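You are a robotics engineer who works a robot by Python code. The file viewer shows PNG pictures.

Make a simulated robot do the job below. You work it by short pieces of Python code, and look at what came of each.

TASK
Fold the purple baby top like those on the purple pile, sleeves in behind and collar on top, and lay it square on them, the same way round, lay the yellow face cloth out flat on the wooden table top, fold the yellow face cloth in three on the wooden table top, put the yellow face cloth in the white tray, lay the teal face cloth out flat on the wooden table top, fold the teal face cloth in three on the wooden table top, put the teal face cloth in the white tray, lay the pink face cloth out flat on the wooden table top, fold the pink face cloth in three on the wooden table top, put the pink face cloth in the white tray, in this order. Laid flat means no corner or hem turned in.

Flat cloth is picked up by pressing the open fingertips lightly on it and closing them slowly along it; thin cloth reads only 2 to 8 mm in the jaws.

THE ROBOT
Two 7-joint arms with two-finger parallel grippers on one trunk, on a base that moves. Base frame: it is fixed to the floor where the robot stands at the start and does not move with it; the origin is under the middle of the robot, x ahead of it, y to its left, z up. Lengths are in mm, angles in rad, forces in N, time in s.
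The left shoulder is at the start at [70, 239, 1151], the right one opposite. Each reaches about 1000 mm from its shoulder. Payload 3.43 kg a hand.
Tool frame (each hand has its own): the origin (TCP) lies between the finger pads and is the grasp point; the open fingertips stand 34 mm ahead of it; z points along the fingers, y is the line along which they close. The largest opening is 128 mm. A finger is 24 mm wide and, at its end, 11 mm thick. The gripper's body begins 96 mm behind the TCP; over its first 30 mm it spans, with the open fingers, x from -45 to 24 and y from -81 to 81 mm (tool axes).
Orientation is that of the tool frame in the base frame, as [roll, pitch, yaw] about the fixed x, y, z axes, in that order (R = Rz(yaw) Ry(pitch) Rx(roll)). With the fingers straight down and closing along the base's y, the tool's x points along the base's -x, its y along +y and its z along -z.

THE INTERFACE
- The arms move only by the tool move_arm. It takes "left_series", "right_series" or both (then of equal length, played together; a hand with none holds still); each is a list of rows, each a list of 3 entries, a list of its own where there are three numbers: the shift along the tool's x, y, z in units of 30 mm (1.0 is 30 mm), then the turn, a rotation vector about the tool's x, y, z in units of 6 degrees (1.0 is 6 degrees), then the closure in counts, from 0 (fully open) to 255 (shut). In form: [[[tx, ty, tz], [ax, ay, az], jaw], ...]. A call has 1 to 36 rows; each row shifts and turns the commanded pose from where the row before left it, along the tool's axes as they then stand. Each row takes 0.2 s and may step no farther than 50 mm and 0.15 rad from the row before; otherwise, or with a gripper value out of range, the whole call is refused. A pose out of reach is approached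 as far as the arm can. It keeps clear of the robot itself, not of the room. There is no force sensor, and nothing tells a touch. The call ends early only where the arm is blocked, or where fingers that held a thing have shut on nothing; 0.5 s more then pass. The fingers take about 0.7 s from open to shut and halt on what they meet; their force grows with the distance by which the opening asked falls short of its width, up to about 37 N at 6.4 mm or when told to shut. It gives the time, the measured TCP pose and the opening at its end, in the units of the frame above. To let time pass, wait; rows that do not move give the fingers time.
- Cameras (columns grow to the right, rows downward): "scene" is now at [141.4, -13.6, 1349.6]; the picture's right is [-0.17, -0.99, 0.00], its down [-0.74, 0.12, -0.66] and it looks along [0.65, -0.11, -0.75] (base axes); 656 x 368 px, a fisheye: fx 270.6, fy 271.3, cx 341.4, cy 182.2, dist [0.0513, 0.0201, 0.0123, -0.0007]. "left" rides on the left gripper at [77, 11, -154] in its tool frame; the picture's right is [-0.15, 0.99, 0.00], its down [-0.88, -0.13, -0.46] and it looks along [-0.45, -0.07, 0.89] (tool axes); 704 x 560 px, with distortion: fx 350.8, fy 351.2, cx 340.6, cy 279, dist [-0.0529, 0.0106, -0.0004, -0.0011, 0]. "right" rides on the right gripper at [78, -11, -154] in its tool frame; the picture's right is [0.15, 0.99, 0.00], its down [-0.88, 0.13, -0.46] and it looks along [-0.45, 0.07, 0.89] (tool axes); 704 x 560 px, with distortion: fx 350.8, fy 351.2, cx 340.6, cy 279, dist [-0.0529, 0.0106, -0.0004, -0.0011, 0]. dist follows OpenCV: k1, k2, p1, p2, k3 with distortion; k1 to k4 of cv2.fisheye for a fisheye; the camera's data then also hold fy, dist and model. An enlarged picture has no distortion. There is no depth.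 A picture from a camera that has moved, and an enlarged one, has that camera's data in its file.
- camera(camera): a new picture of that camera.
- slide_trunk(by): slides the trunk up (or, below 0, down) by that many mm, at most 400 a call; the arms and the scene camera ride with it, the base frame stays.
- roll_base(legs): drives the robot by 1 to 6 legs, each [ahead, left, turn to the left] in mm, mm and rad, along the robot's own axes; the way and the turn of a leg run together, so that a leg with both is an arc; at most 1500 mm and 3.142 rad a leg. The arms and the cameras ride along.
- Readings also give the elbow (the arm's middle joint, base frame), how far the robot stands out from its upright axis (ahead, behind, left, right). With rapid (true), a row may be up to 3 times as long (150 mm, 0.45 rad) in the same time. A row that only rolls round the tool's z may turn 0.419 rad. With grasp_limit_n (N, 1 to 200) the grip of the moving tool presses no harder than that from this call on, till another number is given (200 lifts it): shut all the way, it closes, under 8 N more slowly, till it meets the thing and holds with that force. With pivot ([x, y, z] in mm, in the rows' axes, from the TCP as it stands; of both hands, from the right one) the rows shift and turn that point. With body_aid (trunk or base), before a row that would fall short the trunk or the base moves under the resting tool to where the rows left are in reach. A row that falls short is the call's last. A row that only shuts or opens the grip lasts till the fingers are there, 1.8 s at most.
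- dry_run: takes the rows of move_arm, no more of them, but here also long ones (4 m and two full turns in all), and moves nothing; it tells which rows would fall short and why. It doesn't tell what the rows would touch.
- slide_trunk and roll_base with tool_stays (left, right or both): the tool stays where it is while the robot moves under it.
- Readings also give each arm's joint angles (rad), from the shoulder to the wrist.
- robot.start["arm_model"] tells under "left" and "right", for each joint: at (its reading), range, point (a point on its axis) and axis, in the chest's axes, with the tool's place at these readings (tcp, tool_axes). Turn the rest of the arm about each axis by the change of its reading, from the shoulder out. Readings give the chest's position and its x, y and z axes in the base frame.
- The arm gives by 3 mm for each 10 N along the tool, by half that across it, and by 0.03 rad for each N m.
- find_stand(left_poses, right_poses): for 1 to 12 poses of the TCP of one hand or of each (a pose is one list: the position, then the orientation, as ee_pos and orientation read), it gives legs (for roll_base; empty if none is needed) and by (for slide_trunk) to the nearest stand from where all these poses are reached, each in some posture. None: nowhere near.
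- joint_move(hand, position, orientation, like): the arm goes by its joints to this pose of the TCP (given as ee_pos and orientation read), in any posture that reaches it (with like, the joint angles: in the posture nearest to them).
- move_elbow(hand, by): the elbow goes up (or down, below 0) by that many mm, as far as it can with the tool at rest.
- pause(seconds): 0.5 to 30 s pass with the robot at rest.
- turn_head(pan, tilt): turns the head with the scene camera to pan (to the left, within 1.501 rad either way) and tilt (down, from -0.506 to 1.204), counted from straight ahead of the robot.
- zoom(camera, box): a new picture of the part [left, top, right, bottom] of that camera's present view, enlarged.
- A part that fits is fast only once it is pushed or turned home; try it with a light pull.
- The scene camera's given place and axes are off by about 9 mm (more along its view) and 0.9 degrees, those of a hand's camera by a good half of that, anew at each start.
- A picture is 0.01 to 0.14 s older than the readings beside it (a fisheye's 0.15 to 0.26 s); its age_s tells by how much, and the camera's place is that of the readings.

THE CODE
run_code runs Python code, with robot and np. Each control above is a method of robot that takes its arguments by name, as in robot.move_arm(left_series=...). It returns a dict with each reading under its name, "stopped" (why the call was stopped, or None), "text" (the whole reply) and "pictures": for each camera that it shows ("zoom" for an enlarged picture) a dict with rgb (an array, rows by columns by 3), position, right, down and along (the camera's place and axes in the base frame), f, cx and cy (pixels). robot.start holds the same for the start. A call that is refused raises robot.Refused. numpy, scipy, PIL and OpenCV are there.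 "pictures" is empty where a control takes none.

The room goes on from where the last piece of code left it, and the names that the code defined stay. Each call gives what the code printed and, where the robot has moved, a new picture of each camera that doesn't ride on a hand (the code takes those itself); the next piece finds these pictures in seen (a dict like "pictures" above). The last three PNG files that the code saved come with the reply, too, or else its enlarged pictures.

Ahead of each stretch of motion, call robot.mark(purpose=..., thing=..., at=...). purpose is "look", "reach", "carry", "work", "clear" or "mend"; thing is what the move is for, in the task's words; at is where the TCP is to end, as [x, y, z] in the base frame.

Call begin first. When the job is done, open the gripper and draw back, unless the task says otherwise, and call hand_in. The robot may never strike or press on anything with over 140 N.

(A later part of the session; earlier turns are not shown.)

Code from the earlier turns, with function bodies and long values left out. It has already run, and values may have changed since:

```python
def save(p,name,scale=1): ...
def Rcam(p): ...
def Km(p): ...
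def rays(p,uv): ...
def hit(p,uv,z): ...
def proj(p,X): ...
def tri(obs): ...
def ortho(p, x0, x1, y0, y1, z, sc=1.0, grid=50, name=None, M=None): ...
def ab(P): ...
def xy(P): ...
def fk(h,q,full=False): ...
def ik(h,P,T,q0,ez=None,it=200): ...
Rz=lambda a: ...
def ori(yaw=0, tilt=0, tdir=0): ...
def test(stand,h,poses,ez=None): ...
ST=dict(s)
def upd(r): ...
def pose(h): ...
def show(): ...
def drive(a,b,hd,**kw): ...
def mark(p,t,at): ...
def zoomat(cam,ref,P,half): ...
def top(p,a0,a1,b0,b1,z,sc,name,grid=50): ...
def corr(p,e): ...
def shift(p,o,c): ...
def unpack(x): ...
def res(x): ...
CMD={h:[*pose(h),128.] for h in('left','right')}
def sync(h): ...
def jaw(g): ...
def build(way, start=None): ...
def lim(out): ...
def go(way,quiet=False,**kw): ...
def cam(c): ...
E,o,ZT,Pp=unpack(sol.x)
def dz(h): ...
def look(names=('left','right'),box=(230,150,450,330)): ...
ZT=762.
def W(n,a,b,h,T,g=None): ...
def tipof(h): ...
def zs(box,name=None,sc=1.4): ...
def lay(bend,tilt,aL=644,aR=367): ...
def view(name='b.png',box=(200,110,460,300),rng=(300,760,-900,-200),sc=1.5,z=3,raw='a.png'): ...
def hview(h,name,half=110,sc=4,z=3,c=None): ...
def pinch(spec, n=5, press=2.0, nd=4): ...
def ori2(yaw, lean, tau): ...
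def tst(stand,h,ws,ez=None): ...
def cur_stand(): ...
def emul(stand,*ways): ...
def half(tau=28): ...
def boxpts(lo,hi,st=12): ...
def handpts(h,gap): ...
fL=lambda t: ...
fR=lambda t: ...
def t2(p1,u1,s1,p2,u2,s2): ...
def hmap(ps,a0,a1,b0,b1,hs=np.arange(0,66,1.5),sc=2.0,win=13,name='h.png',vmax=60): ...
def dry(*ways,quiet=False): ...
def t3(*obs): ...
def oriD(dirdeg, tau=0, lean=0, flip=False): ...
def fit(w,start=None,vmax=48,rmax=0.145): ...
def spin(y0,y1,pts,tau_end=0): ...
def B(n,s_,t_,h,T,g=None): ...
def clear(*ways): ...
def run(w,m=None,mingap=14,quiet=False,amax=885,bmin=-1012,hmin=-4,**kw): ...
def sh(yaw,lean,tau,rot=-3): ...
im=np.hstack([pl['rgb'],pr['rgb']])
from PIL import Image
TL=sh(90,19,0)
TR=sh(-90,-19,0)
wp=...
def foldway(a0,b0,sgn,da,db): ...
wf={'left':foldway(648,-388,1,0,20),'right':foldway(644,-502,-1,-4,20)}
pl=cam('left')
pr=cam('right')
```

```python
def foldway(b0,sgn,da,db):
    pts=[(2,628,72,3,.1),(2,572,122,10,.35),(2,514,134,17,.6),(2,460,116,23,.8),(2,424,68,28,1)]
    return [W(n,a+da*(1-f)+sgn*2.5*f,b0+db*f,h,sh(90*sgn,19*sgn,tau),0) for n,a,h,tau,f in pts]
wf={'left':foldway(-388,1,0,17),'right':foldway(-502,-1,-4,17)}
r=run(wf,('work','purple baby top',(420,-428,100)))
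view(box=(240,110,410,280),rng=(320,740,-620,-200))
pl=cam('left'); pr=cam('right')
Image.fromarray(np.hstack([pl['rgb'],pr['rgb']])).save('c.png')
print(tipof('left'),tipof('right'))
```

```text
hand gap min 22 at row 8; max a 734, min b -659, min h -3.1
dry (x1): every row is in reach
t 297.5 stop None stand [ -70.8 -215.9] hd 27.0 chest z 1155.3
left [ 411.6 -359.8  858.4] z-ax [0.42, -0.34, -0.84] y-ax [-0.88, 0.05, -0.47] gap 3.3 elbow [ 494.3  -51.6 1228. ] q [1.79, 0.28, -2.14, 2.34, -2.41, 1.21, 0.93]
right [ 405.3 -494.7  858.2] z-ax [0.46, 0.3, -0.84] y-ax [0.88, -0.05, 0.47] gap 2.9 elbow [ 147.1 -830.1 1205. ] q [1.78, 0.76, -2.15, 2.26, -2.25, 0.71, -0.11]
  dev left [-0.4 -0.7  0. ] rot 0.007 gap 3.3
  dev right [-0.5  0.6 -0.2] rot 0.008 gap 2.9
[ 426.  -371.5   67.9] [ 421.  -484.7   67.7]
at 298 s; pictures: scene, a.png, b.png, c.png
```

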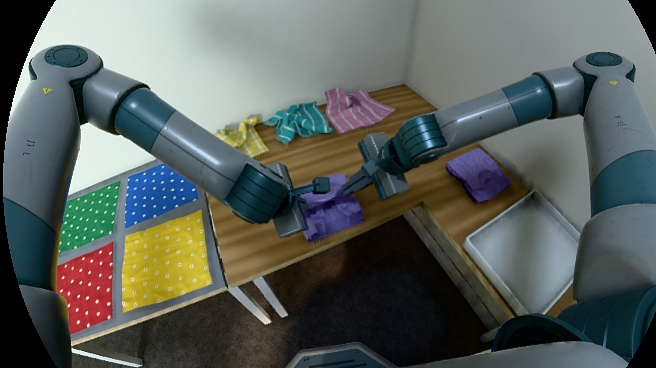

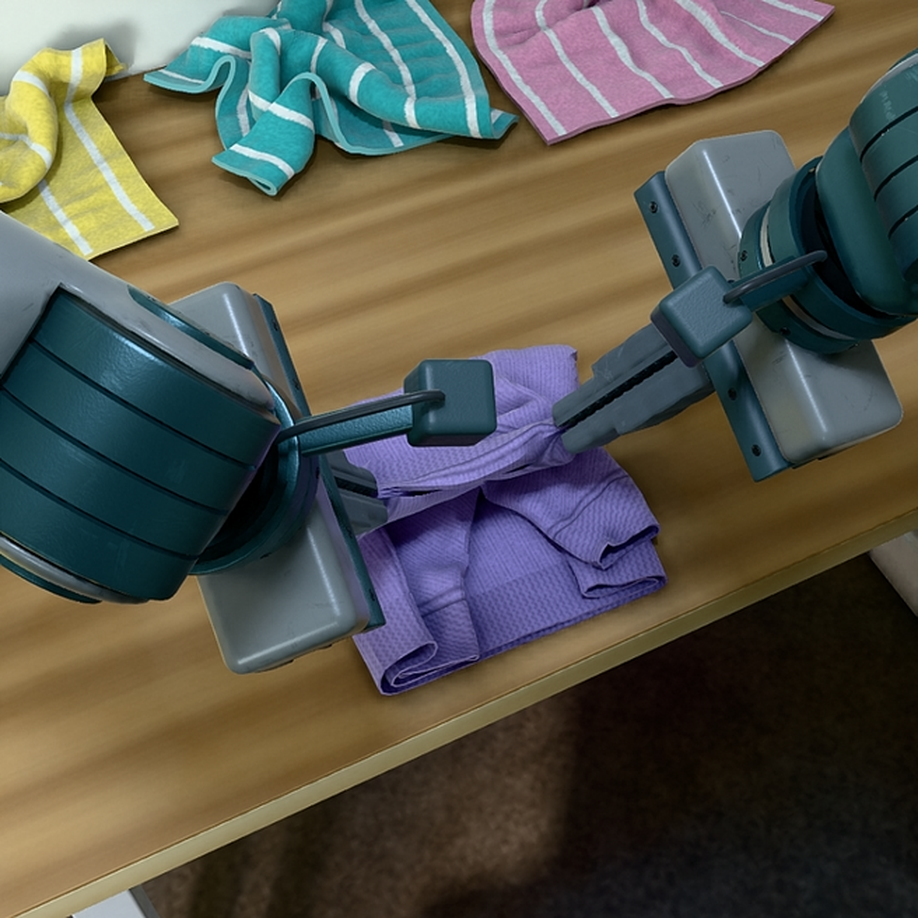

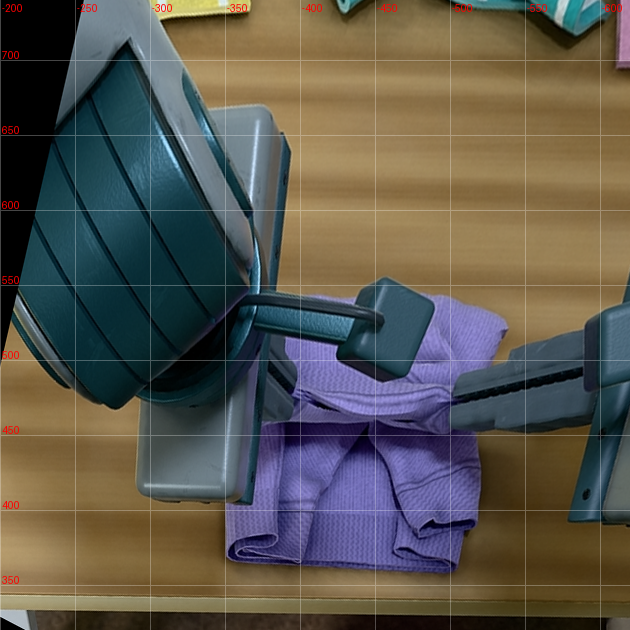

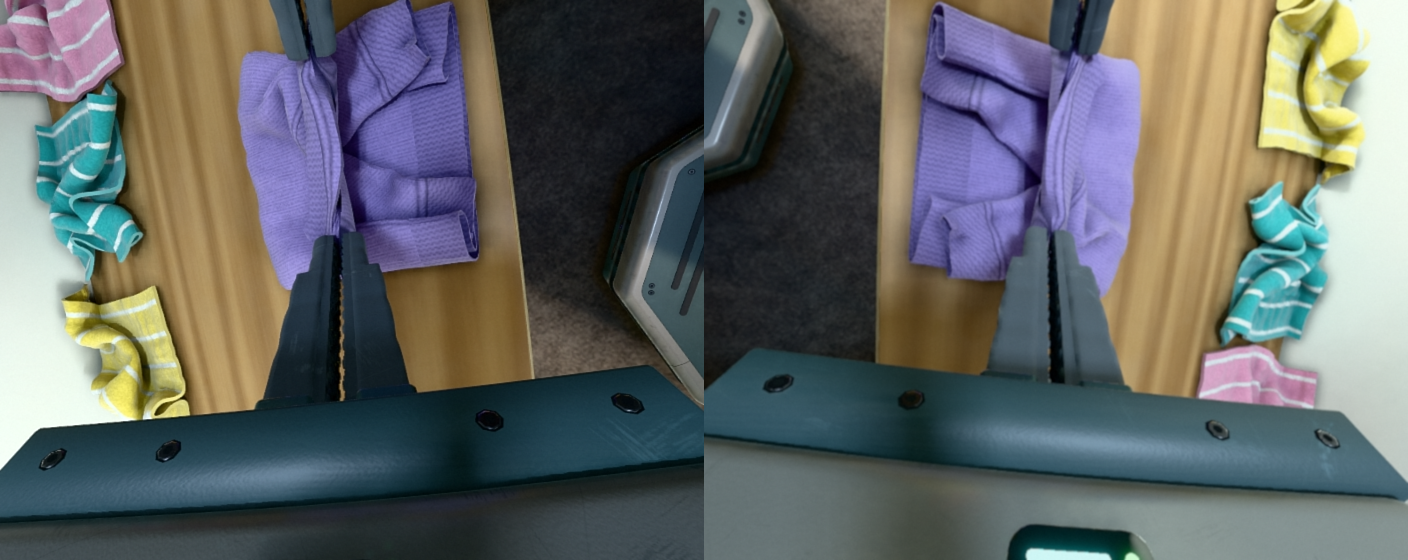

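```python
top(pl,330,580,-570,-310,ZT+15,3,'a.png',grid=25)
top(pr,330,580,-570,-310,ZT+15,3,'b.png',grid=25)
```

```text
at 298 s; pictures: a.png, b.png
```

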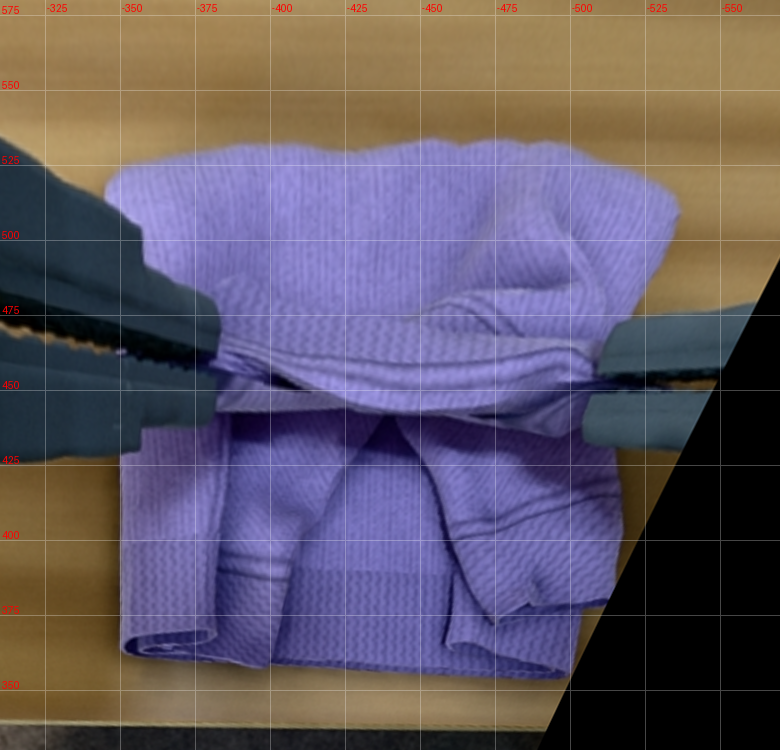

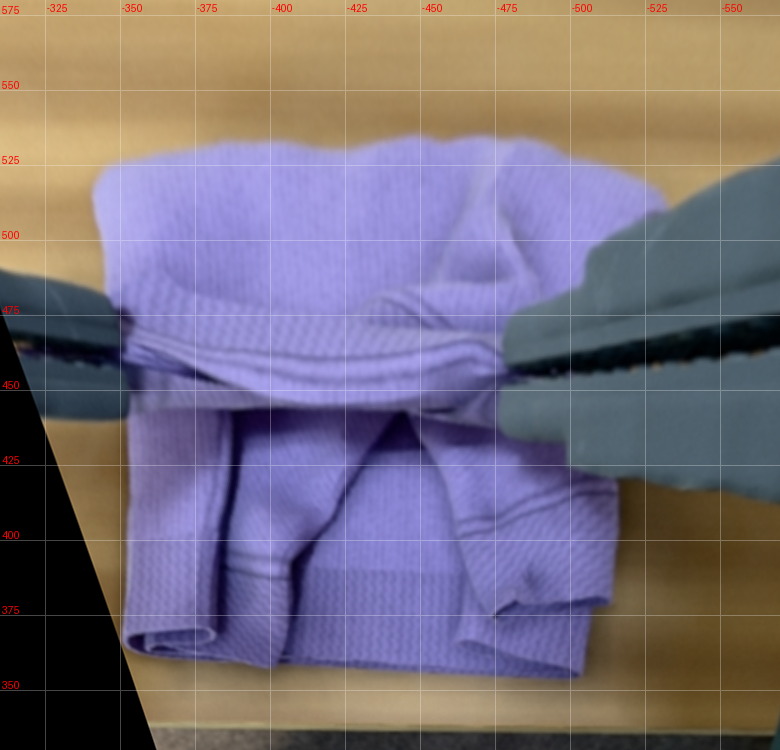

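```python
TL2=sh(90,19,28); TR2=sh(-90,-19,28)
w={'left':[W(3,414,-371,25,TL2,0)],'right':[W(3,409,-485,25,TR2,0)]}
r=run(w,('work','purple baby top',(400,-428,55)),quiet=True)
w={'left':[W(2,413,-371,25,TL2,16),W(2,402,-366,48,TL2,20),W(2,400,-356,85,sh(90,22,18),20)],
   'right':[W(2,408,-485,25,TR2,16),W(2,397,-490,48,TR2,20),W(2,395,-500,85,sh(-90,-22,18),20)]}
r=run(w,('clear','purple baby top',(390,-428,115)))
view(box=(260,140,400,280),rng=(320,600,-580,-300),sc=2.5,z=15)
pl=cam('left'); pr=cam('right')
Image.fromarray(np.hstack([pl['rgb'],pr['rgb']])).save('c.png')
print(tipof('left'),tipof('right'))
```

```text
hand gap min 22 at row 2; max a 452, min b -635, min h 16.4
dry (x1): every row is in reach
  dev left [ 0.  -0.2 -0.1] rot 0.003 gap 3.3
  dev right [-0.1  0.5 -0.1] rot 0.008 gap 2.9
hand gap min 22 at row 0; max a 450, min b -667, min h 12.6
dry (x1): every row is in reach
t 306.1 stop None stand [ -70.8 -215.9] hd 27.0 chest z 1156.9
left [ 390.5 -343.2  877.1] z-ax [0.27, -0.39, -0.88] y-ax [-0.95, 0.05, -0.31] gap 20.5 elbow [ 492.9   -3.5 1246. ] q [1.83, 0.39, -2.12, 2.39, -2.29, 1.03, 0.88]
right [ 384.5 -512.   876.7] z-ax [0.31, 0.35, -0.88] y-ax [0.95, -0.06, 0.31] gap 19.8 elbow [ 120.1 -842.9 1218. ] q [1.82, 0.83, -2.12, 2.21, -1.79, 0.7, -0.46]
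  dev left [-0.5 -0.5  0.1] rot 0.002 gap 20.5
  dev right [-0.2  0.2 -0.3] rot 0.009 gap 19.8
[ 399.5 -356.5   85.1] [ 395.  -500.    84.7]
at 306 s; pictures: scene, a.png, b.png, c.png
```

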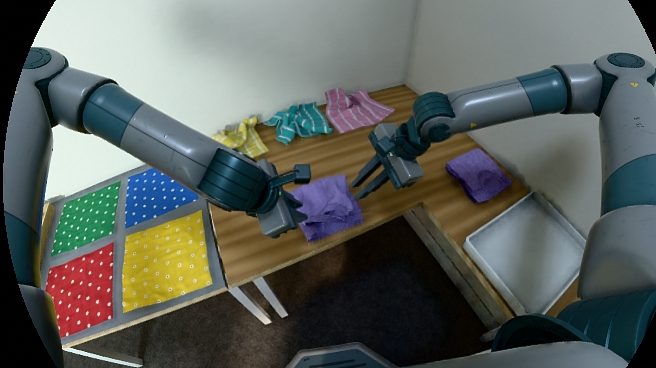

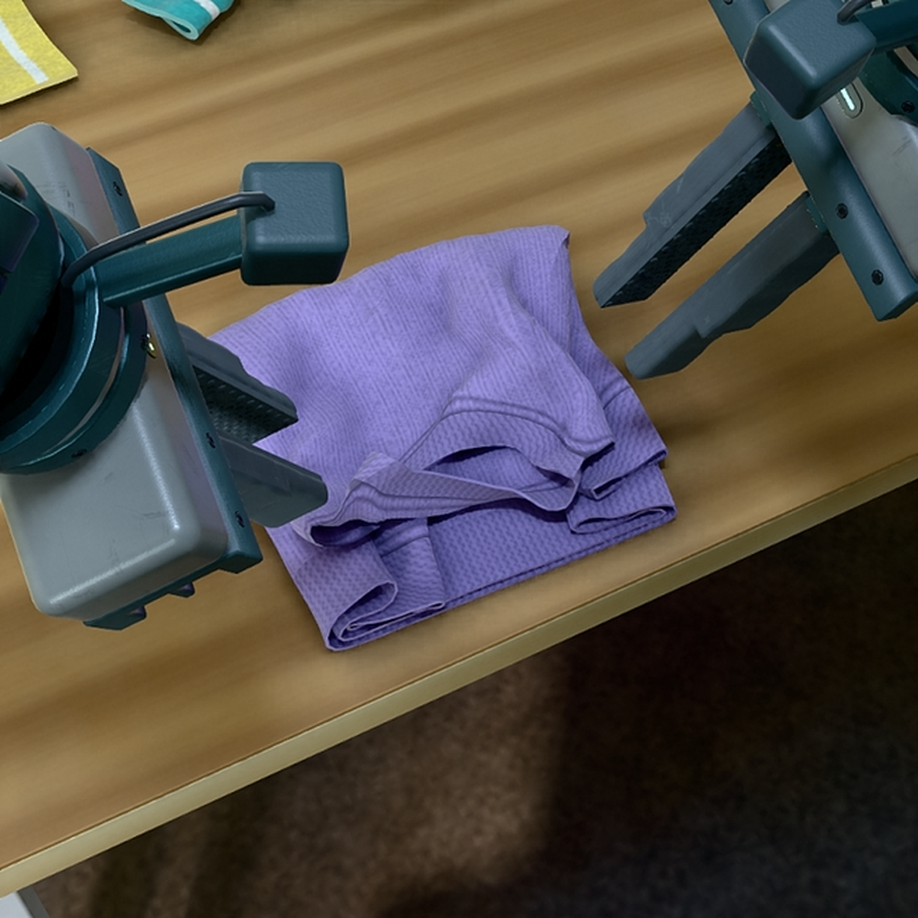

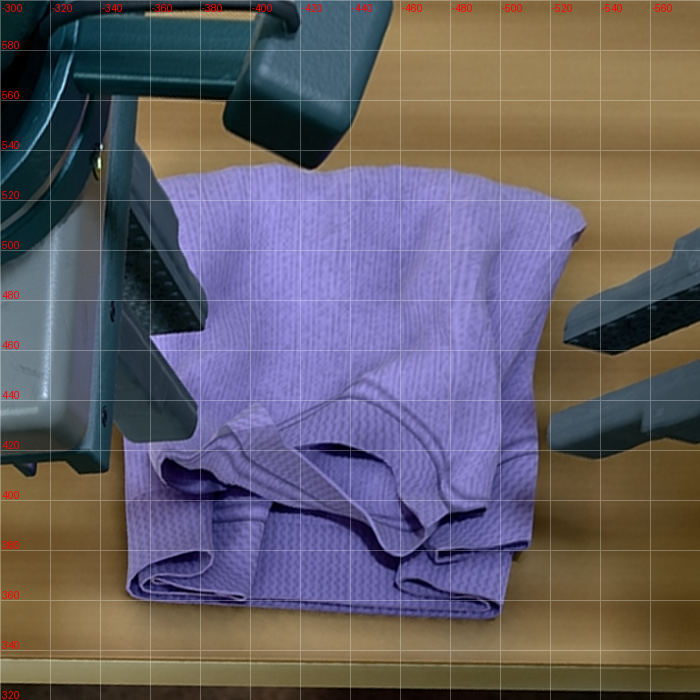

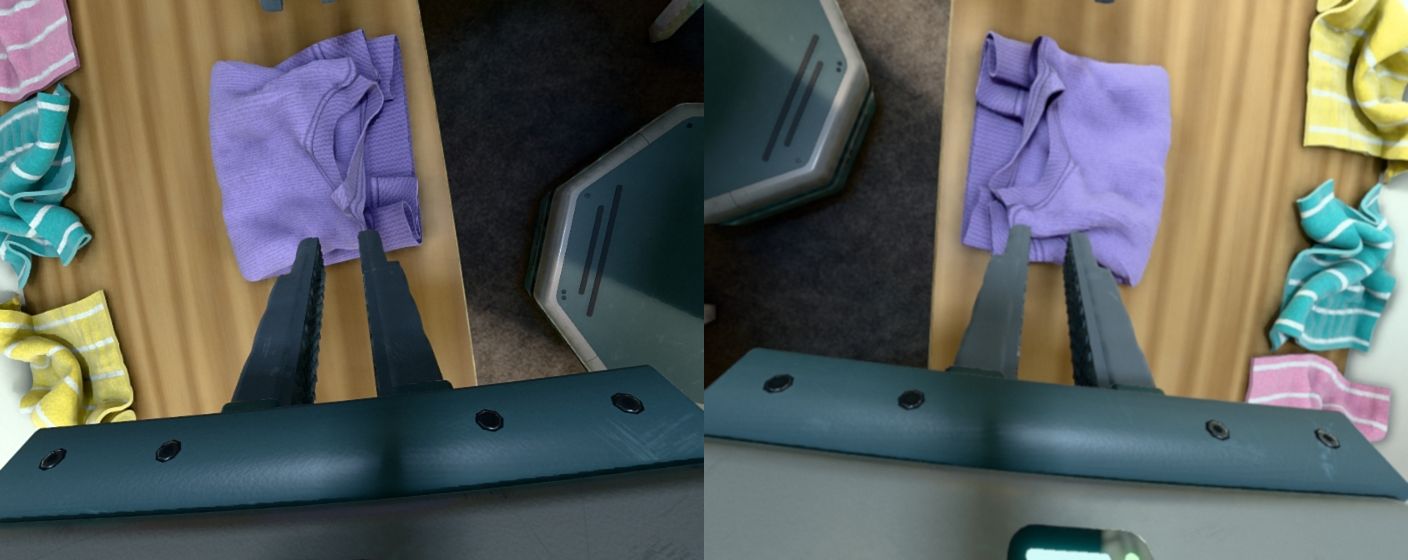

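```python
zl=corr(robot.zoom(camera='left',box=[200,20,460,290])['pictures']['zoom'],E['left'])
zr=corr(robot.zoom(camera='right',box=[240,20,500,290])['pictures']['zoom'],E['right'])
save(zl,'a.png',1.2); save(zr,'b.png',1.2)
zp=zs((435,135,525,215),'c.png')
print(zl['rgb'].shape)
```

```text
(563, 704, 3)
at 306 s; pictures: a.png, b.png, c.png
```

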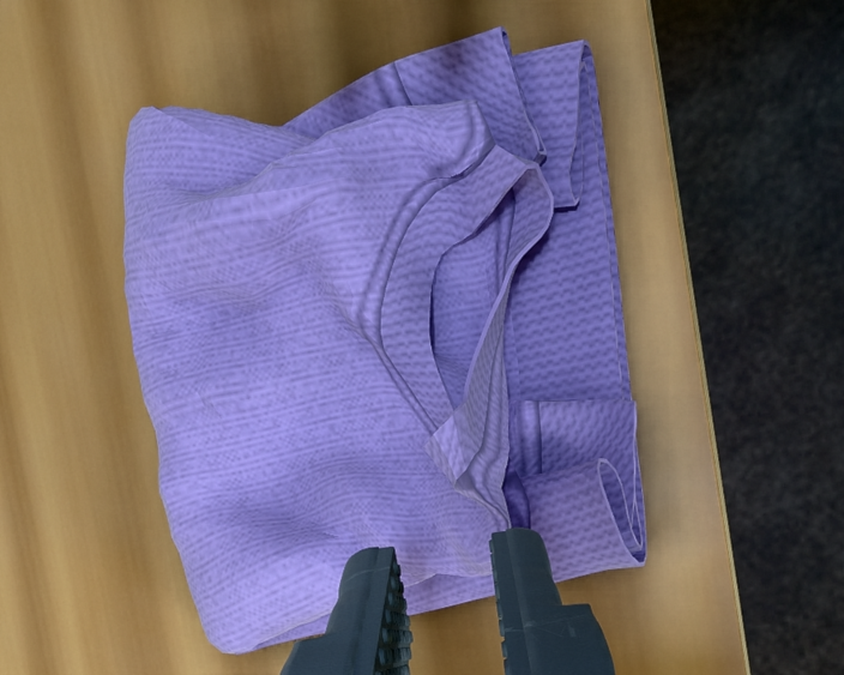

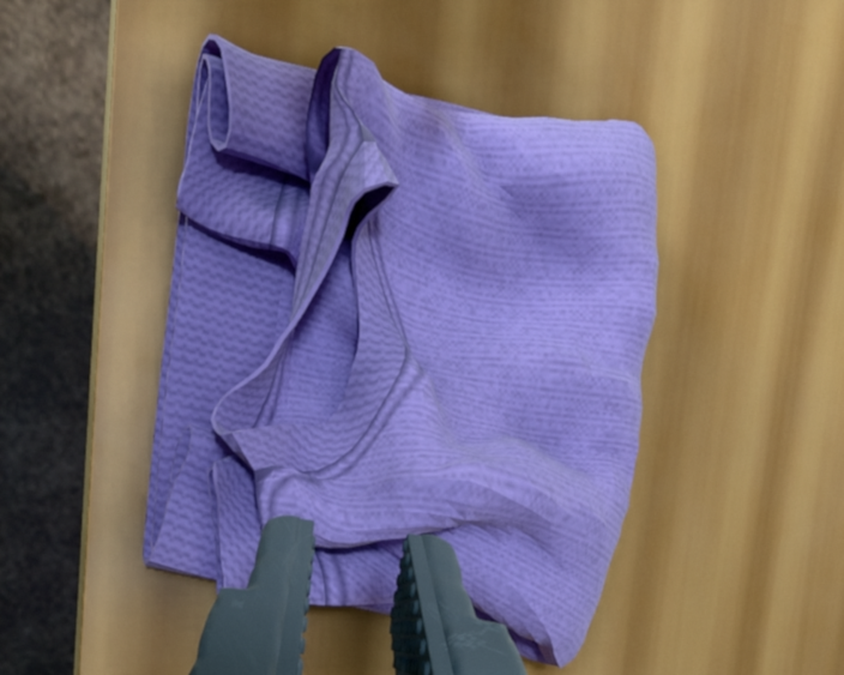

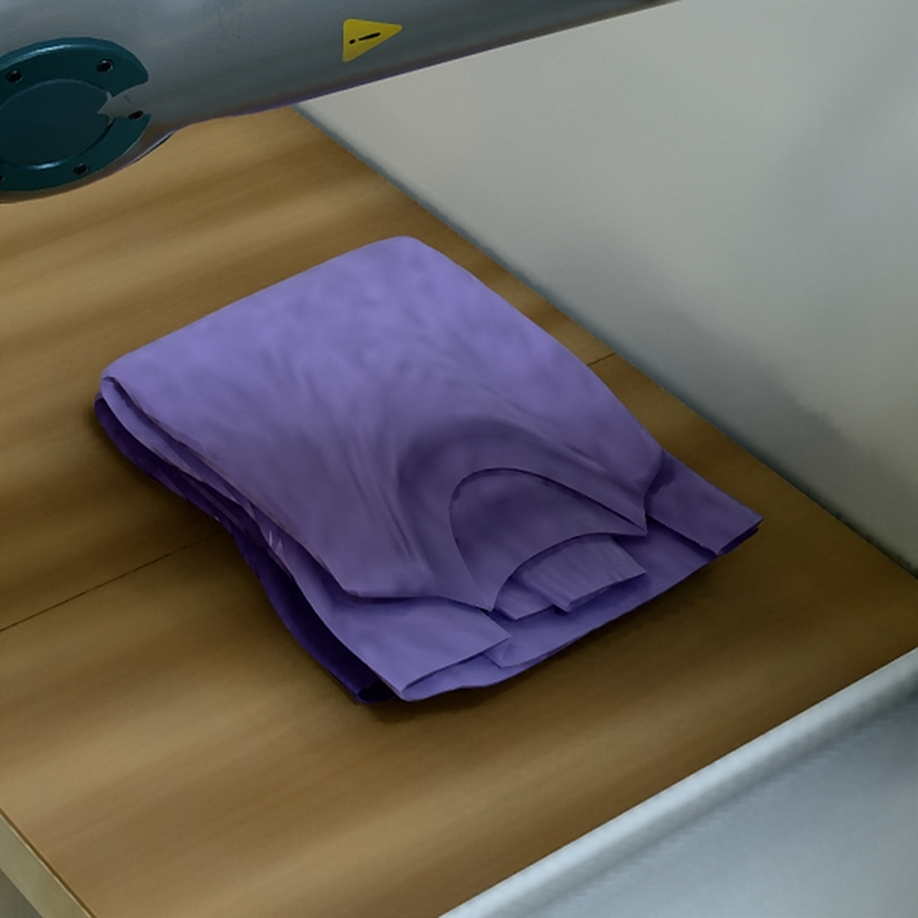

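```python
print('Lpoint',t3((zl,(432,436),1.2),(zr,(397,185),1.2)))
print('Lneckbase',t3((zl,(456,485),1.2),(zr,(370,142),1.2)))
print('Rpoint',t3((zl,(540,165),1.2),(zr,(222,432),1.2)))
print('Lshoulder',t3((zl,(510,530),1.2),(zr,(340,47),1.2)))
print('front neck',t3((zl,(362,330),1.2),(zr,(418,362),1.2)))
Hm=hmap([zl,zr],340,550,-550,-330,sc=3.0,win=17,name='h.png',vmax=55)
```

```text
Lpoint (array([ 411.4, -396.7,   50.4]), [1.5, 1.5])
Lneckbase (array([ 408.1, -383.1,   41.4]), [0.5, 0.5])
Rpoint (array([ 372.9, -465.1,   29. ]), [0.9, 0.9])
Lshoulder (array([ 393.2, -367. ,   50.9]), [0.7, 0.7])
front neck (array([ 433.3, -436.7,   30. ]), [0.2, 0.2])
at 306 s; pictures: h.png
```

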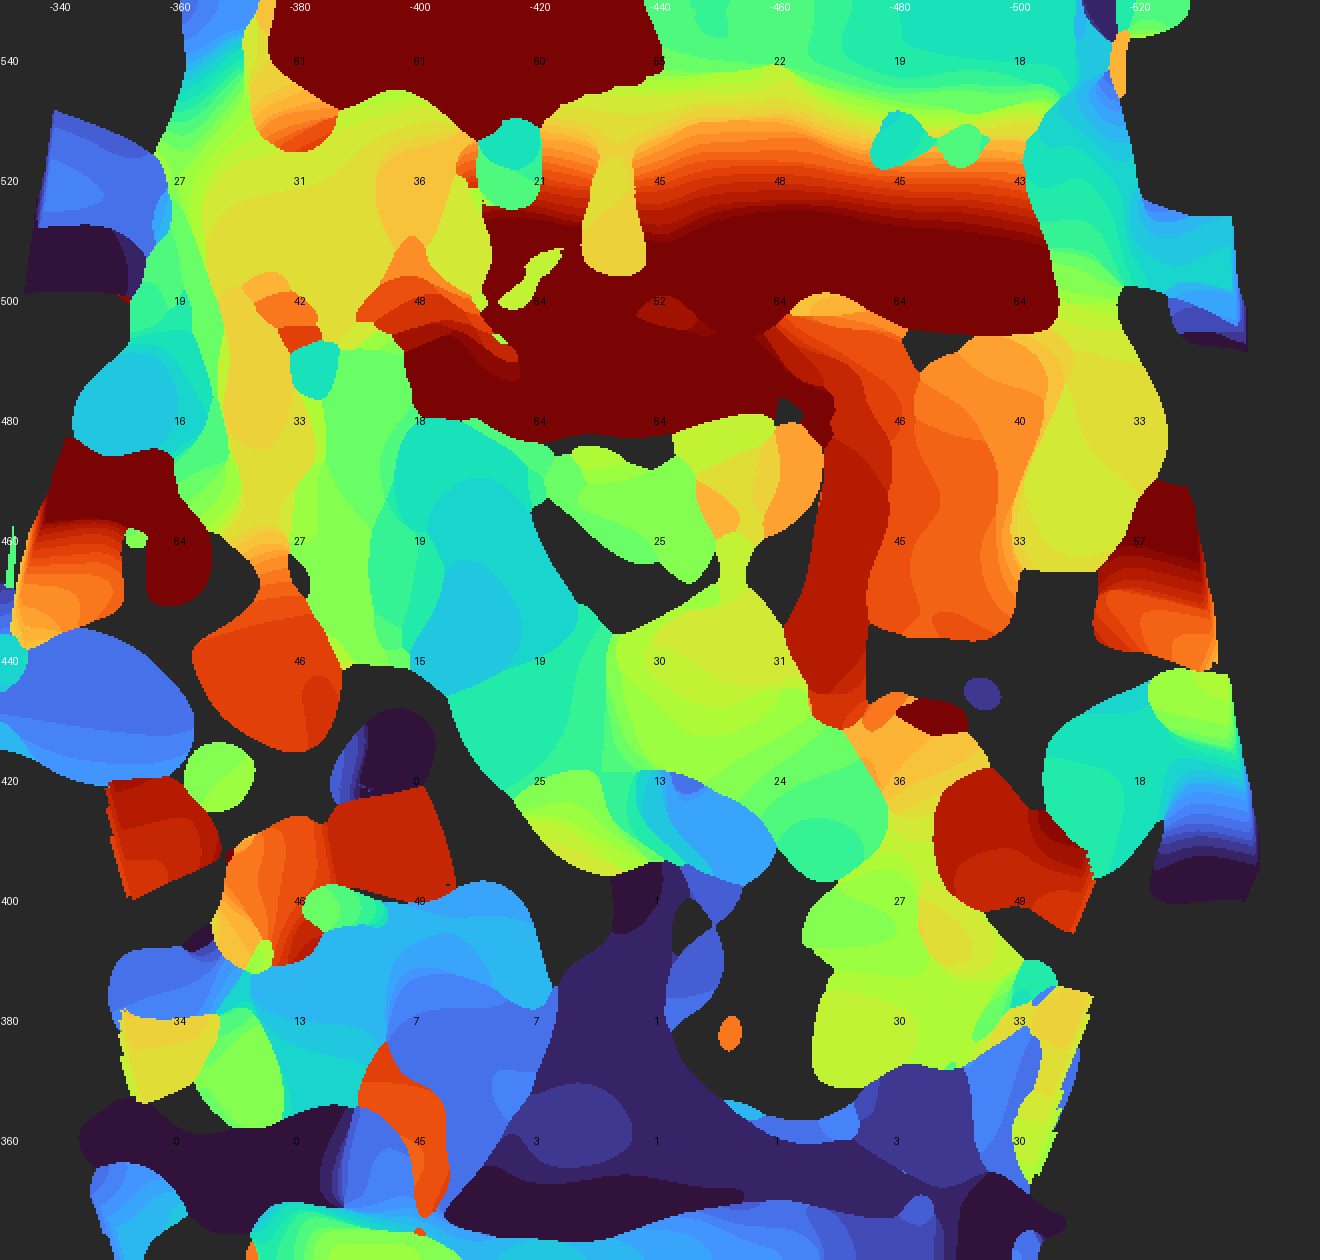

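```python
def H(p,uv,s,h): 
    return np.round(ab(np.ravel(hit(p,np.array(uv,float)/s,ZT+h)))[:2],0)
for uv in [(295,105),(450,225),(612,352),(915,570)]: print('wall',H(zp,uv,1.4,0))
for nm,uv in [('farL top',(105,375)),('farR',(410,238)),('nearL',(405,697)),('nearR',(762,518)),('lowerNearL',(365,700)),('lowerFarL',(97,405)),('collarL',(490,610)),('collarR',(645,533)),('shL',(345,595))]:
    print(nm,[H(zp,uv,1.4,h) for h in (0,15,30,45)])
top(zp,200,470,-1050,-770,ZT+25,3,'a.png',grid=25)
print(ST['text'][:1500] if 'text' in ST else ST.keys())
```

```text
wall [  507. -1045.]
wall [  419. -1043.]
wall [  336. -1040.]
wall [  208. -1043.]
farL top [array([ 418., -854.]), array([ 409., -839.]), array([ 400., -824.]), array([ 390., -810.])]
farR [array([  421., -1022.]), array([  411., -1003.]), array([ 402., -984.]), array([ 393., -965.])]
nearL [array([ 253., -836.]), array([ 248., -822.]), array([ 243., -807.]), array([ 238., -793.])]
nearR [array([  250., -1016.]), array([ 245., -997.]), array([ 240., -978.]), array([ 235., -959.])]
lowerNearL [array([ 258., -823.]), array([ 253., -809.]), array([ 248., -795.]), array([ 243., -781.])]
lowerFarL [array([ 407., -839.]), array([ 398., -825.]), array([ 389., -811.]), array([ 380., -796.])]
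collarL [array([ 266., -892.]), array([ 261., -877.]), array([ 255., -861.]), array([ 250., -845.])]
collarR [array([ 265., -972.]), array([ 260., -954.]), array([ 255., -936.]), array([ 249., -919.])]
shL [array([ 295., -852.]), array([ 289., -837.]), array([ 283., -823.]), array([ 276., -808.])]
time: 0.0
left_ee_pos: [615.3, 326.6, 1089.8]
left_orientation: [-3.14, 0.0, -3.14]
left_finger_gap: 128.0
left_joint angles: [2.012, 0.845, -1.761, 1.635, -1.274, 1.693, -2.358]
left_elbow: [352.0, 538.0, 1277.0]
right_ee_pos: [504.1, -136.3, 997.0]
right_orientation: [3.142, -0.002, 3.141]
right_finger_gap: 128.0
right_joint angles: [1.677, 0.63, -1.461, 2.084, -1.412, 1.677, -1.674]
right_elbow: [433.0, -466.0, 1194.0]
trunk travel left (down, up): [-632.0, 308.0]
robot x, y, heading: [0.4, 0.6, 0.0]
stands out: [670.0, 300.0, 620.0, 540.0]
chest position: [4.8, 0.5, 1151.1]
chest axes: [[1.0, 0.0001, -0.0042], [-0.0001, 1.0, -0.0006], [0.0042, 0.0006, 1.0]]
head pan, tilt: [-0.166, 0.845]
at 306 s; pictures: a.png
```

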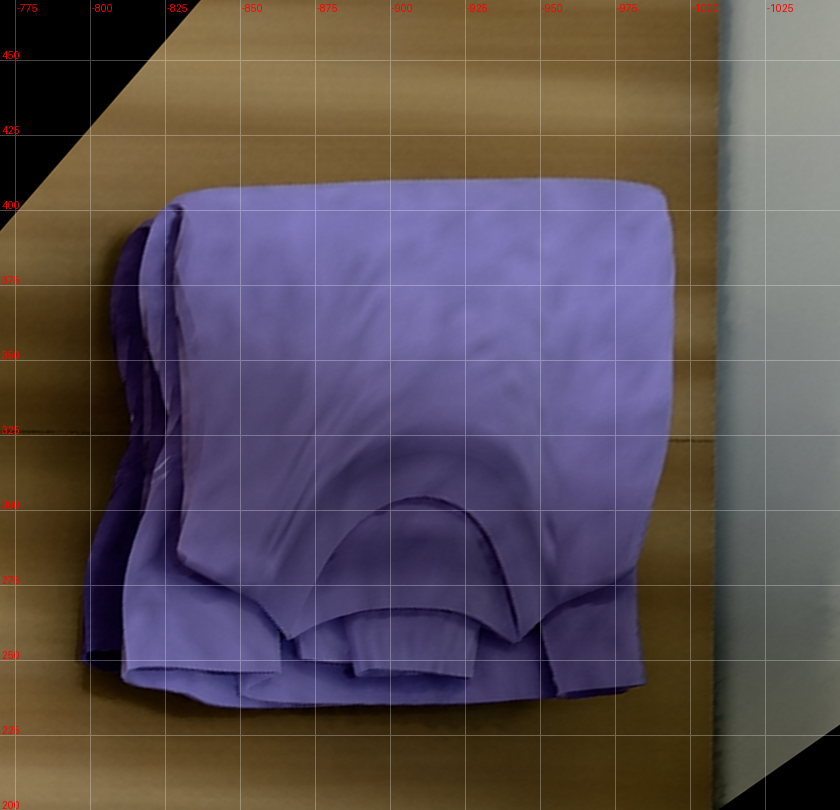

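```python
TLs=sh(90,24,20); TRs=sh(-90,-24,5)
w={'left':[W(2,455,-376,68,TLs,10),W(2,452,-380,30,TLs,10),W(1,446,-381,26,TLs,10),W(3,398,-382,22,sh(90,24,12),10),W(2,388,-381,11,sh(90,24,4),10),W(2,388,-372,62,sh(90,24,4),10)],
   'right':[W(2,456,-484,70,TRs,14),W(2,456,-484,26,TRs,14),W(1,456,-488,14,TRs,14),W(3,456,-488,12,TRs,14),W(2,456,-488,12,TRs,14),W(2,450,-495,62,TRs,14)]}
r=run(w,('work','purple baby top',(388,-381,45)))
def both(box=(200,20,500,320),bl=None,br=None):
    global zl,zr
    zl=corr(robot.zoom(camera='left',box=list(bl or box))['pictures']['zoom'],E['left'])
    zr=corr(robot.zoom(camera='right',box=list(br or box))['pictures']['zoom'],E['right'])
    save(zl,'b.png',1.2); save(zr,'c.png',1.2)
zp=zs((270,150,400,270),'a.png')
both(bl=(170,20,560,330),br=(120,20,510,330))
```

```text
hand gap min 53 at row 4; max a 524, min b -675, min h 5.0
dry (x1): every row is in reach
t 309.2 stop None stand [ -70.8 -215.9] hd 27.0 chest z 1155.7
left [ 386.5 -358.2  854.5] z-ax [0.04, -0.41, -0.91] y-ax [-1.0, 0.05, -0.07] gap 9.0 elbow [ 494.3    9.2 1236. ] q [1.82, 0.42, -2.14, 2.25, -2.06, 0.76, 0.7]
right [ 446.2 -508.   854.1] z-ax [0.1, 0.4, -0.91] y-ax [0.99, -0.06, 0.09] gap 13.9 elbow [ 182.4 -806.1 1202. ] q [1.74, 0.66, -2.06, 1.85, -1.27, 0.81, -0.85]
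  dev left [-0.1 -0.1 -0.5] rot 0.004 gap 9.0
  dev right [-0.4  0.7 -0.8] rot 0.010 gap 13.9
at 309 s; pictures: scene, a.png, b.png, c.png
```

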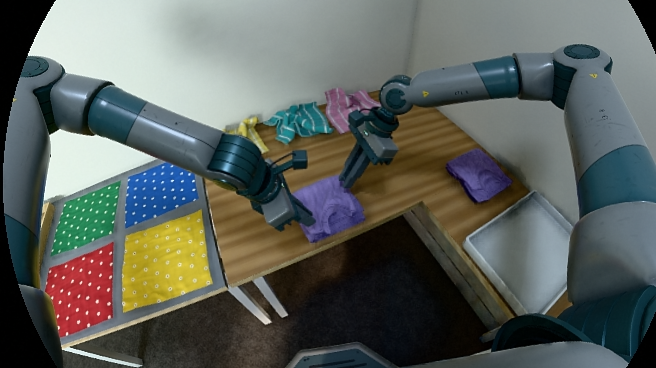

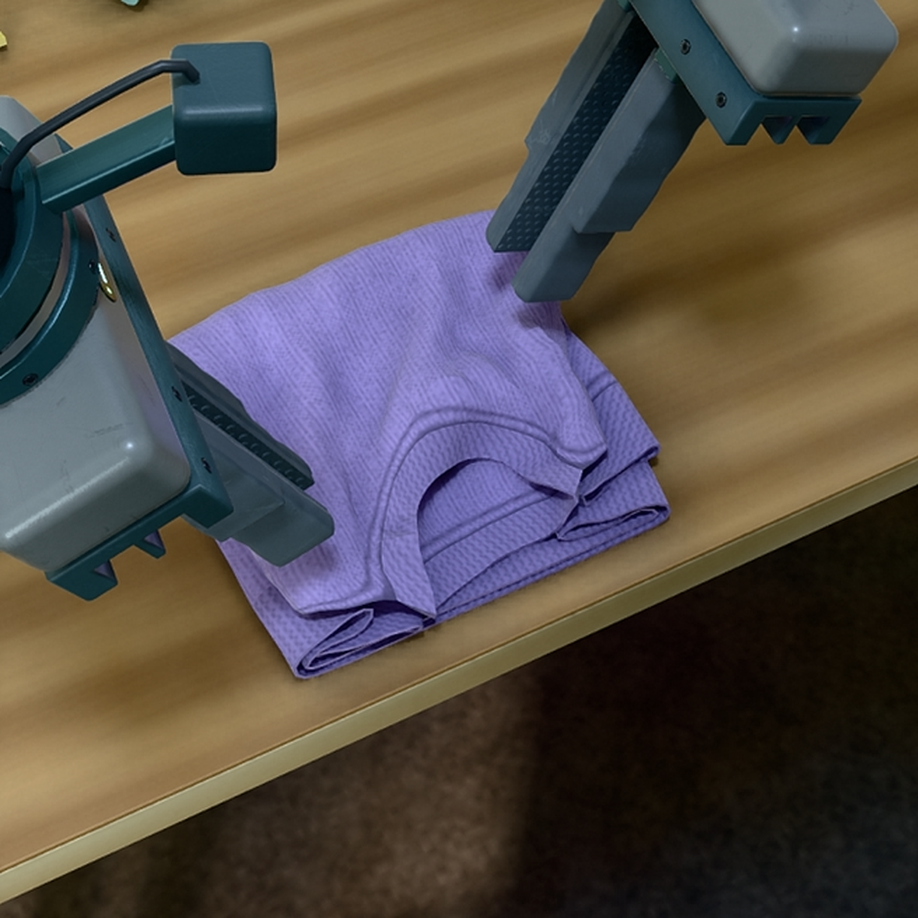

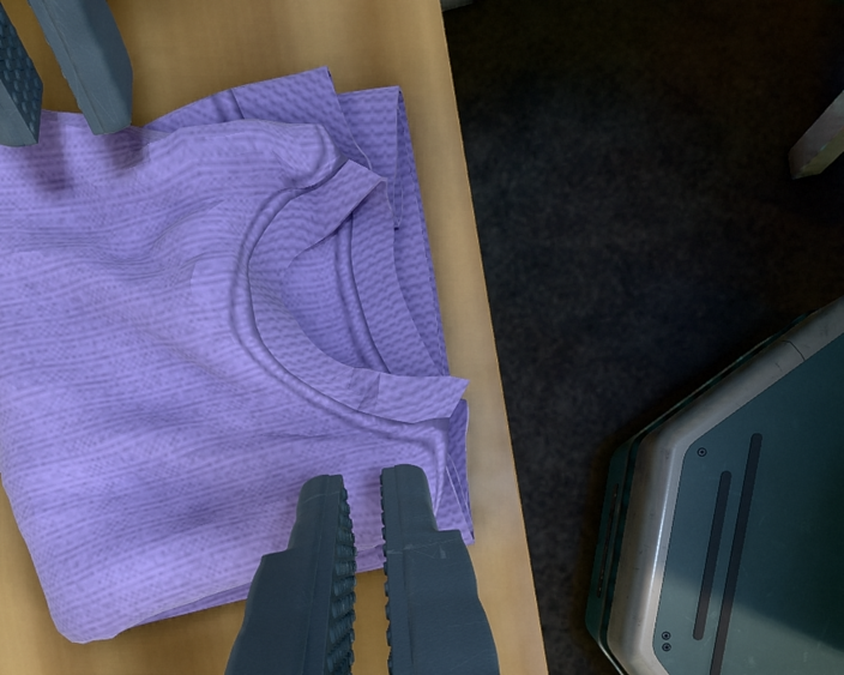

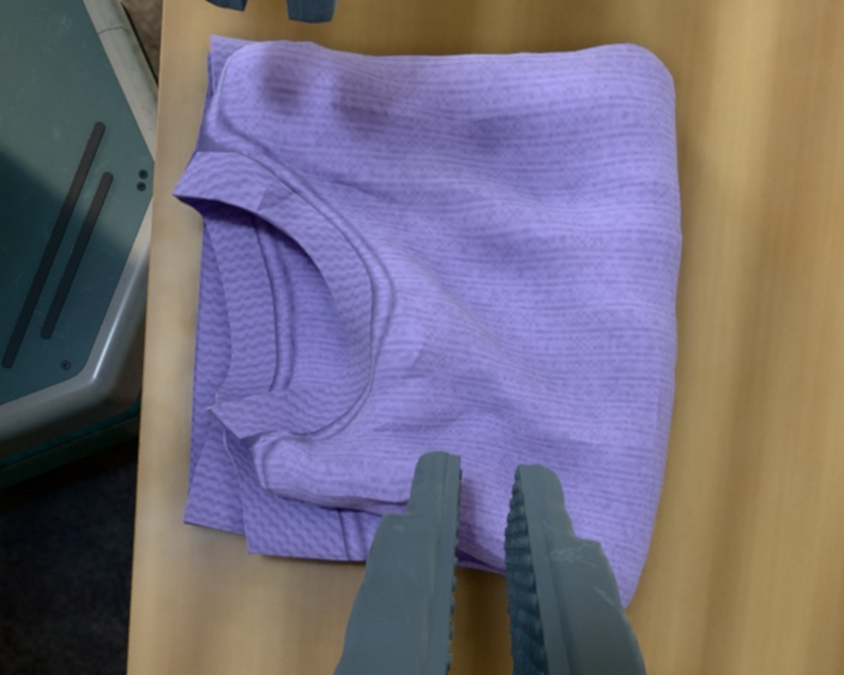

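```python
print('Lpoint',t3((zl,(468,380),1.2),(zr,(174,196),1.2),(zp,(436,615),1.4)))
print('Rpoint',t3((zl,(385,180),1.2),(zr,(212,408),1.2),(zp,(577,498),1.4)))
print('Rshoulder',t3((zl,(322,126),1.2),(zr,(266,488),1.2),(zp,(605,452),1.4)))
print('Lshoulder',t3((zr,(238,52),1.2),(zp,(300,612),1.4)))
print('hemR',t3((zl,(400,87),1.2),(zr,(184,523),1.2),(zp,(668,515),1.4)))
print('cuffR',t3((zl,(328,68),1.2),(zr,(247,553),1.2),(zp,(658,448),1.4)))
print('hemL',t3((zr,(212,36),1.2),(zp,(298,677),1.4)))
print('neck',t3((zl,(283,280),1.2),(zr,(340,330),1.2)))
top(zr,325,560,-560,-325,ZT+16,3.4,'a.png',grid=25)
top(zp,325,560,-560,-325,ZT+16,3.4,'b.png',grid=25)
top(zl,325,560,-560,-325,ZT+16,3.4,'c.png',grid=25)
```

```text
Lpoint (array([ 353.8, -408.1,   19.3]), [0.8, 1.3, 1.0])
Rpoint (array([ 369.1, -472.8,   27.2]), [1.4, 0.8, 1.1])
Rshoulder (array([ 385.8, -495.7,   21.6]), [0.7, 1.1, 1.3])
Lshoulder (array([ 372.6, -365.9,   26. ]), [2.2, 2.2])
hemR (array([ 358.4, -508.7,    7.6]), [0.2, 1.6, 1.8])
cuffR (array([ 380.6, -516.5,   16.5]), [0.9, 1.8, 1.5])
hemL (array([ 360. , -355.7,   10.6]), [0.3, 0.3])
neck (array([ 405.7, -447.3,   31.1]), [0.7, 0.7])
at 309 s; pictures: a.png, b.png, c.png
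```

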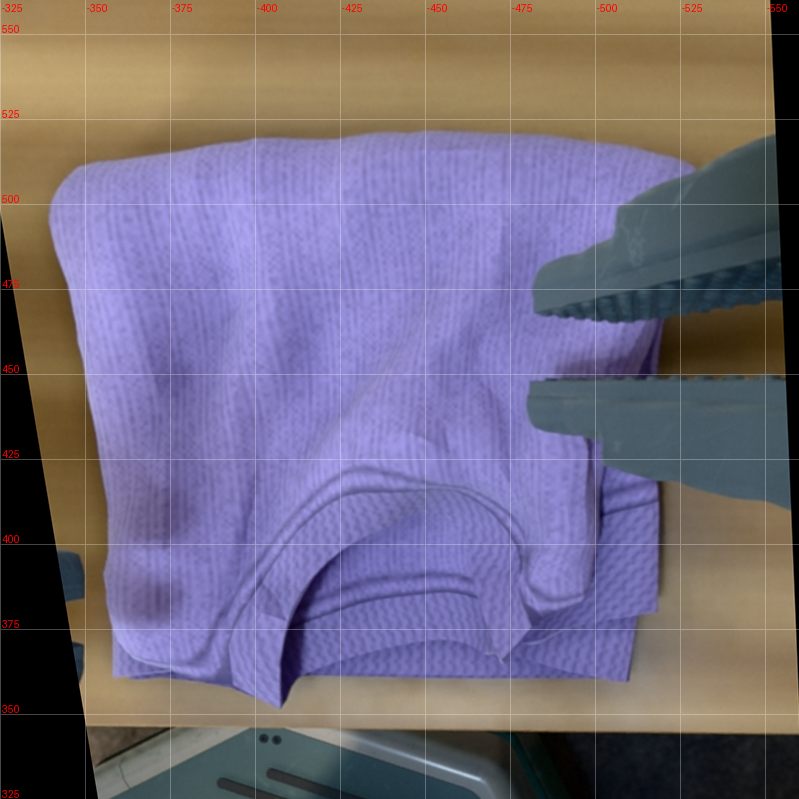

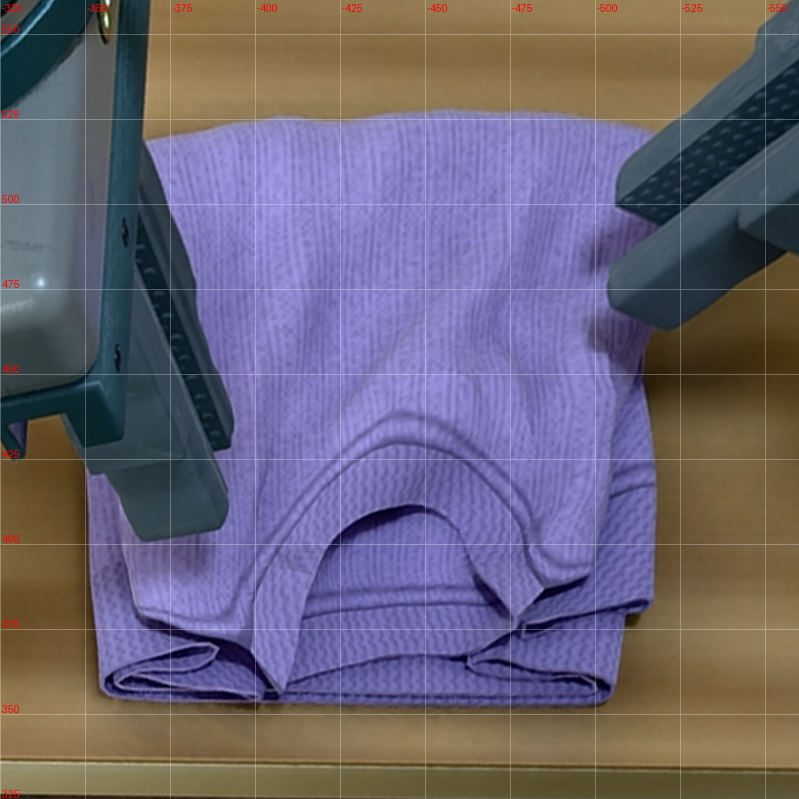

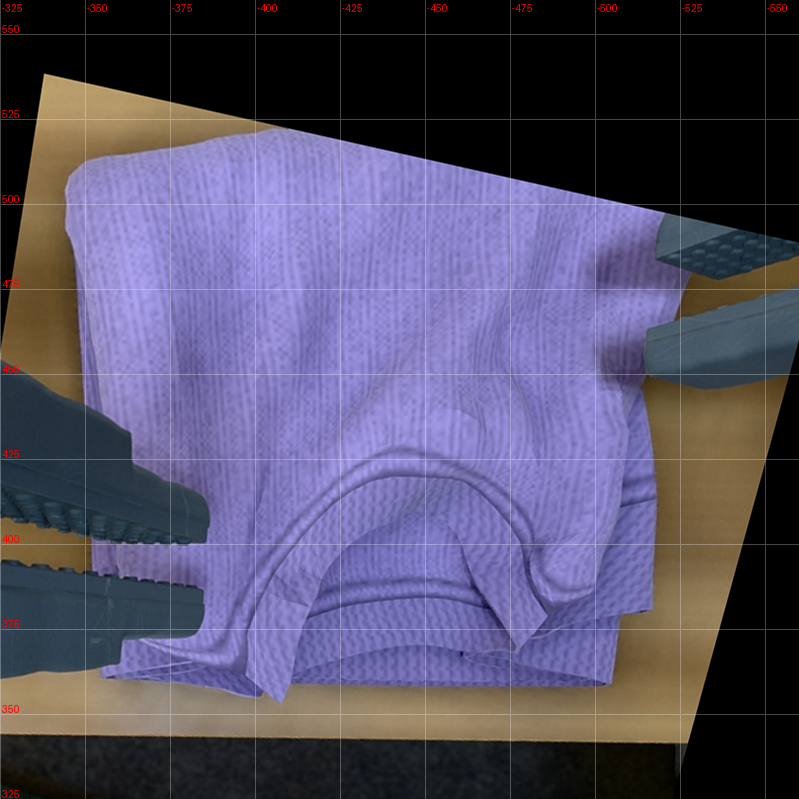

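```python
sync('left'); sync('right')
import copy
def gapat(LL,LR,sp=112,tau=0):
    sv=copy.deepcopy(CMD)
    for h,b,T in (('left',-956+sp,ori2(-90,LL,tau)),('right',-956,ori2(-90,LR,tau))):
        w=W(1,285,b,45,T,0)
    return None
print(W(1,285,-956,45,ori2(-90,3,0),0))
print(CMD['left'])
print(cur_stand())
for LL,LR in [(30,8),(24,4),(20,2),(22,0),(18,0),(26,6)]:
    sv=copy.deepcopy(CMD)
    w={'left':[W(1,285,-844,45,ori2(-90,LL,0),0)],'right':[W(1,285,-956,45,ori2(-90,LR,0),0)]}
    for h in w:
        CMD[h]=[np.array(w[h][0][1],float),w[h][0][2],0]
    print(LL,LR,end=' ')
    try: clear(w)
    except Exception as e: print(e)
    CMD.update(sv)
```

```text
(1, array([ 285. , -954.2,  841. ]), array([[-0. ,  1. ,  0. ],
       [ 1. ,  0. , -0.1],
       [-0.1, -0. , -1. ]]), 0)
[array([ 386.5, -358.2,  854.5]), array([[-0.1, -1. ,  0. ],
       [-0.9,  0. , -0.4],
       [ 0.4, -0.1, -0.9]]), 10]
(np.float64(-70.78138879677341), np.float64(-215.87970029625293), np.float64(27.043607930174854), 1155.7)
30 8 hand gap min 18 at row 0; max a 366, min b -982, min h 39.0
24 4 hand gap min 15 at row 0; max a 366, min b -996, min h 40.1
20 2 hand gap min 11 at row 0; max a 366, min b -1003, min h 40.9
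22 0 hand gap min 24 at row 0; max a 366, min b -1010, min h 40.5
18 0 hand gap min 12 at row 0; max a 366, min b -1010, min h 41.3
26 6 hand gap min 13 at row 0; max a 366, min b -989, min h 39.7
at 309 s; pictures: none, as the robot has not moved
```

```python
P_=handpts('left',0); print(type(P_), np.shape(P_)); P_=np.array(P_)
print(P_.min(0),P_.max(0))
for z0 in range(-320,40,20):
    m=(P_[:,2]>=z0)&(P_[:,2]<z0+20)
    if m.any(): print(z0,P_[m][:,:2].min(0).round(),P_[m][:,:2].max(0).round(),m.sum())
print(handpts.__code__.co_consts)
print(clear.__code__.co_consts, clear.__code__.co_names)
```

```text
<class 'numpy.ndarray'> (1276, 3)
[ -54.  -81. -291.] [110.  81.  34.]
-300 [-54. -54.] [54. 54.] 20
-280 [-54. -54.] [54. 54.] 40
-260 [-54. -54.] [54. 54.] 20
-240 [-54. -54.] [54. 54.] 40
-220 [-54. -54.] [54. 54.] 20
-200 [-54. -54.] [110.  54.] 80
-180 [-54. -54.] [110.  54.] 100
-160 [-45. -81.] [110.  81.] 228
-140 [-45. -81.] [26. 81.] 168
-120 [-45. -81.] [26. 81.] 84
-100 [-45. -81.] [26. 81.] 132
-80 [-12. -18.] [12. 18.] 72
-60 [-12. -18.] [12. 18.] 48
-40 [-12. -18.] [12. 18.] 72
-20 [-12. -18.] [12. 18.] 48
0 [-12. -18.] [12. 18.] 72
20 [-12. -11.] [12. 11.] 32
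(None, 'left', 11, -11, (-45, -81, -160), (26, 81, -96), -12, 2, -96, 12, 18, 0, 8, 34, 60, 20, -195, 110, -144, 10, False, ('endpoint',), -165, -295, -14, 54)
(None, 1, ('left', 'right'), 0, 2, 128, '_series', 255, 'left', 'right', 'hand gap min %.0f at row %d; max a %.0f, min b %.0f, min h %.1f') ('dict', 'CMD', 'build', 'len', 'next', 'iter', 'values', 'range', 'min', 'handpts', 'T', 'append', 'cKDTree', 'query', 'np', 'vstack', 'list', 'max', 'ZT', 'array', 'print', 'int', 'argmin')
at 309 s; pictures: none, as the robot has not moved
```

```python
import cv2, itertools
zq=zs((210,70,440,260),'a.png')
img=cv2.resize(zq['rgb'],None,fx=1.8,fy=1.8).copy()
def camcorners(h,half=(15,15,15),back=15):
    s=1 if h=='left' else -1
    c=np.array([77.5,11*s,-154.]); rt=np.array([-0.15*s,0.99,0]); dn=np.array([-0.88,-0.13*s,-0.46]); al=np.array([-0.45,-0.07*s,0.89])
    return c-back*al,np.array([rt,dn,al]),half
for h in ('left','right'):
    P,T=CMD[h][0],CMD[h][1]
    c,A,hf=camcorners(h,(17,17,17),15)
    cs_=[c+A.T@(np.array(sg)*hf) for sg in itertools.product((-1,1),repeat=3)]
    X=[xy(P+T@v) for v in cs_]
    uv=np.array([np.ravel(proj(zq,np.array(x)))[:2] for x in X])*1.8
    for i in range(8):
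        for j in range(i):
            if bin(i^j).count('1')==1: cv2.line(img,tuple(uv[i].astype(int)),tuple(uv[j].astype(int)),(255,0,0),1)
    X=np.array([xy(P+T@v) for v in np.array(handpts(h,10))[::3]])
    for x in X:
        u=np.ravel(proj(zq,x))[:2]*1.8
        cv2.circle(img,tuple(u.astype(int)),1,(255,255,0),-1)
Image.fromarray(img).save('a.png')
```

```text
at 309 s; pictures: a.png
```

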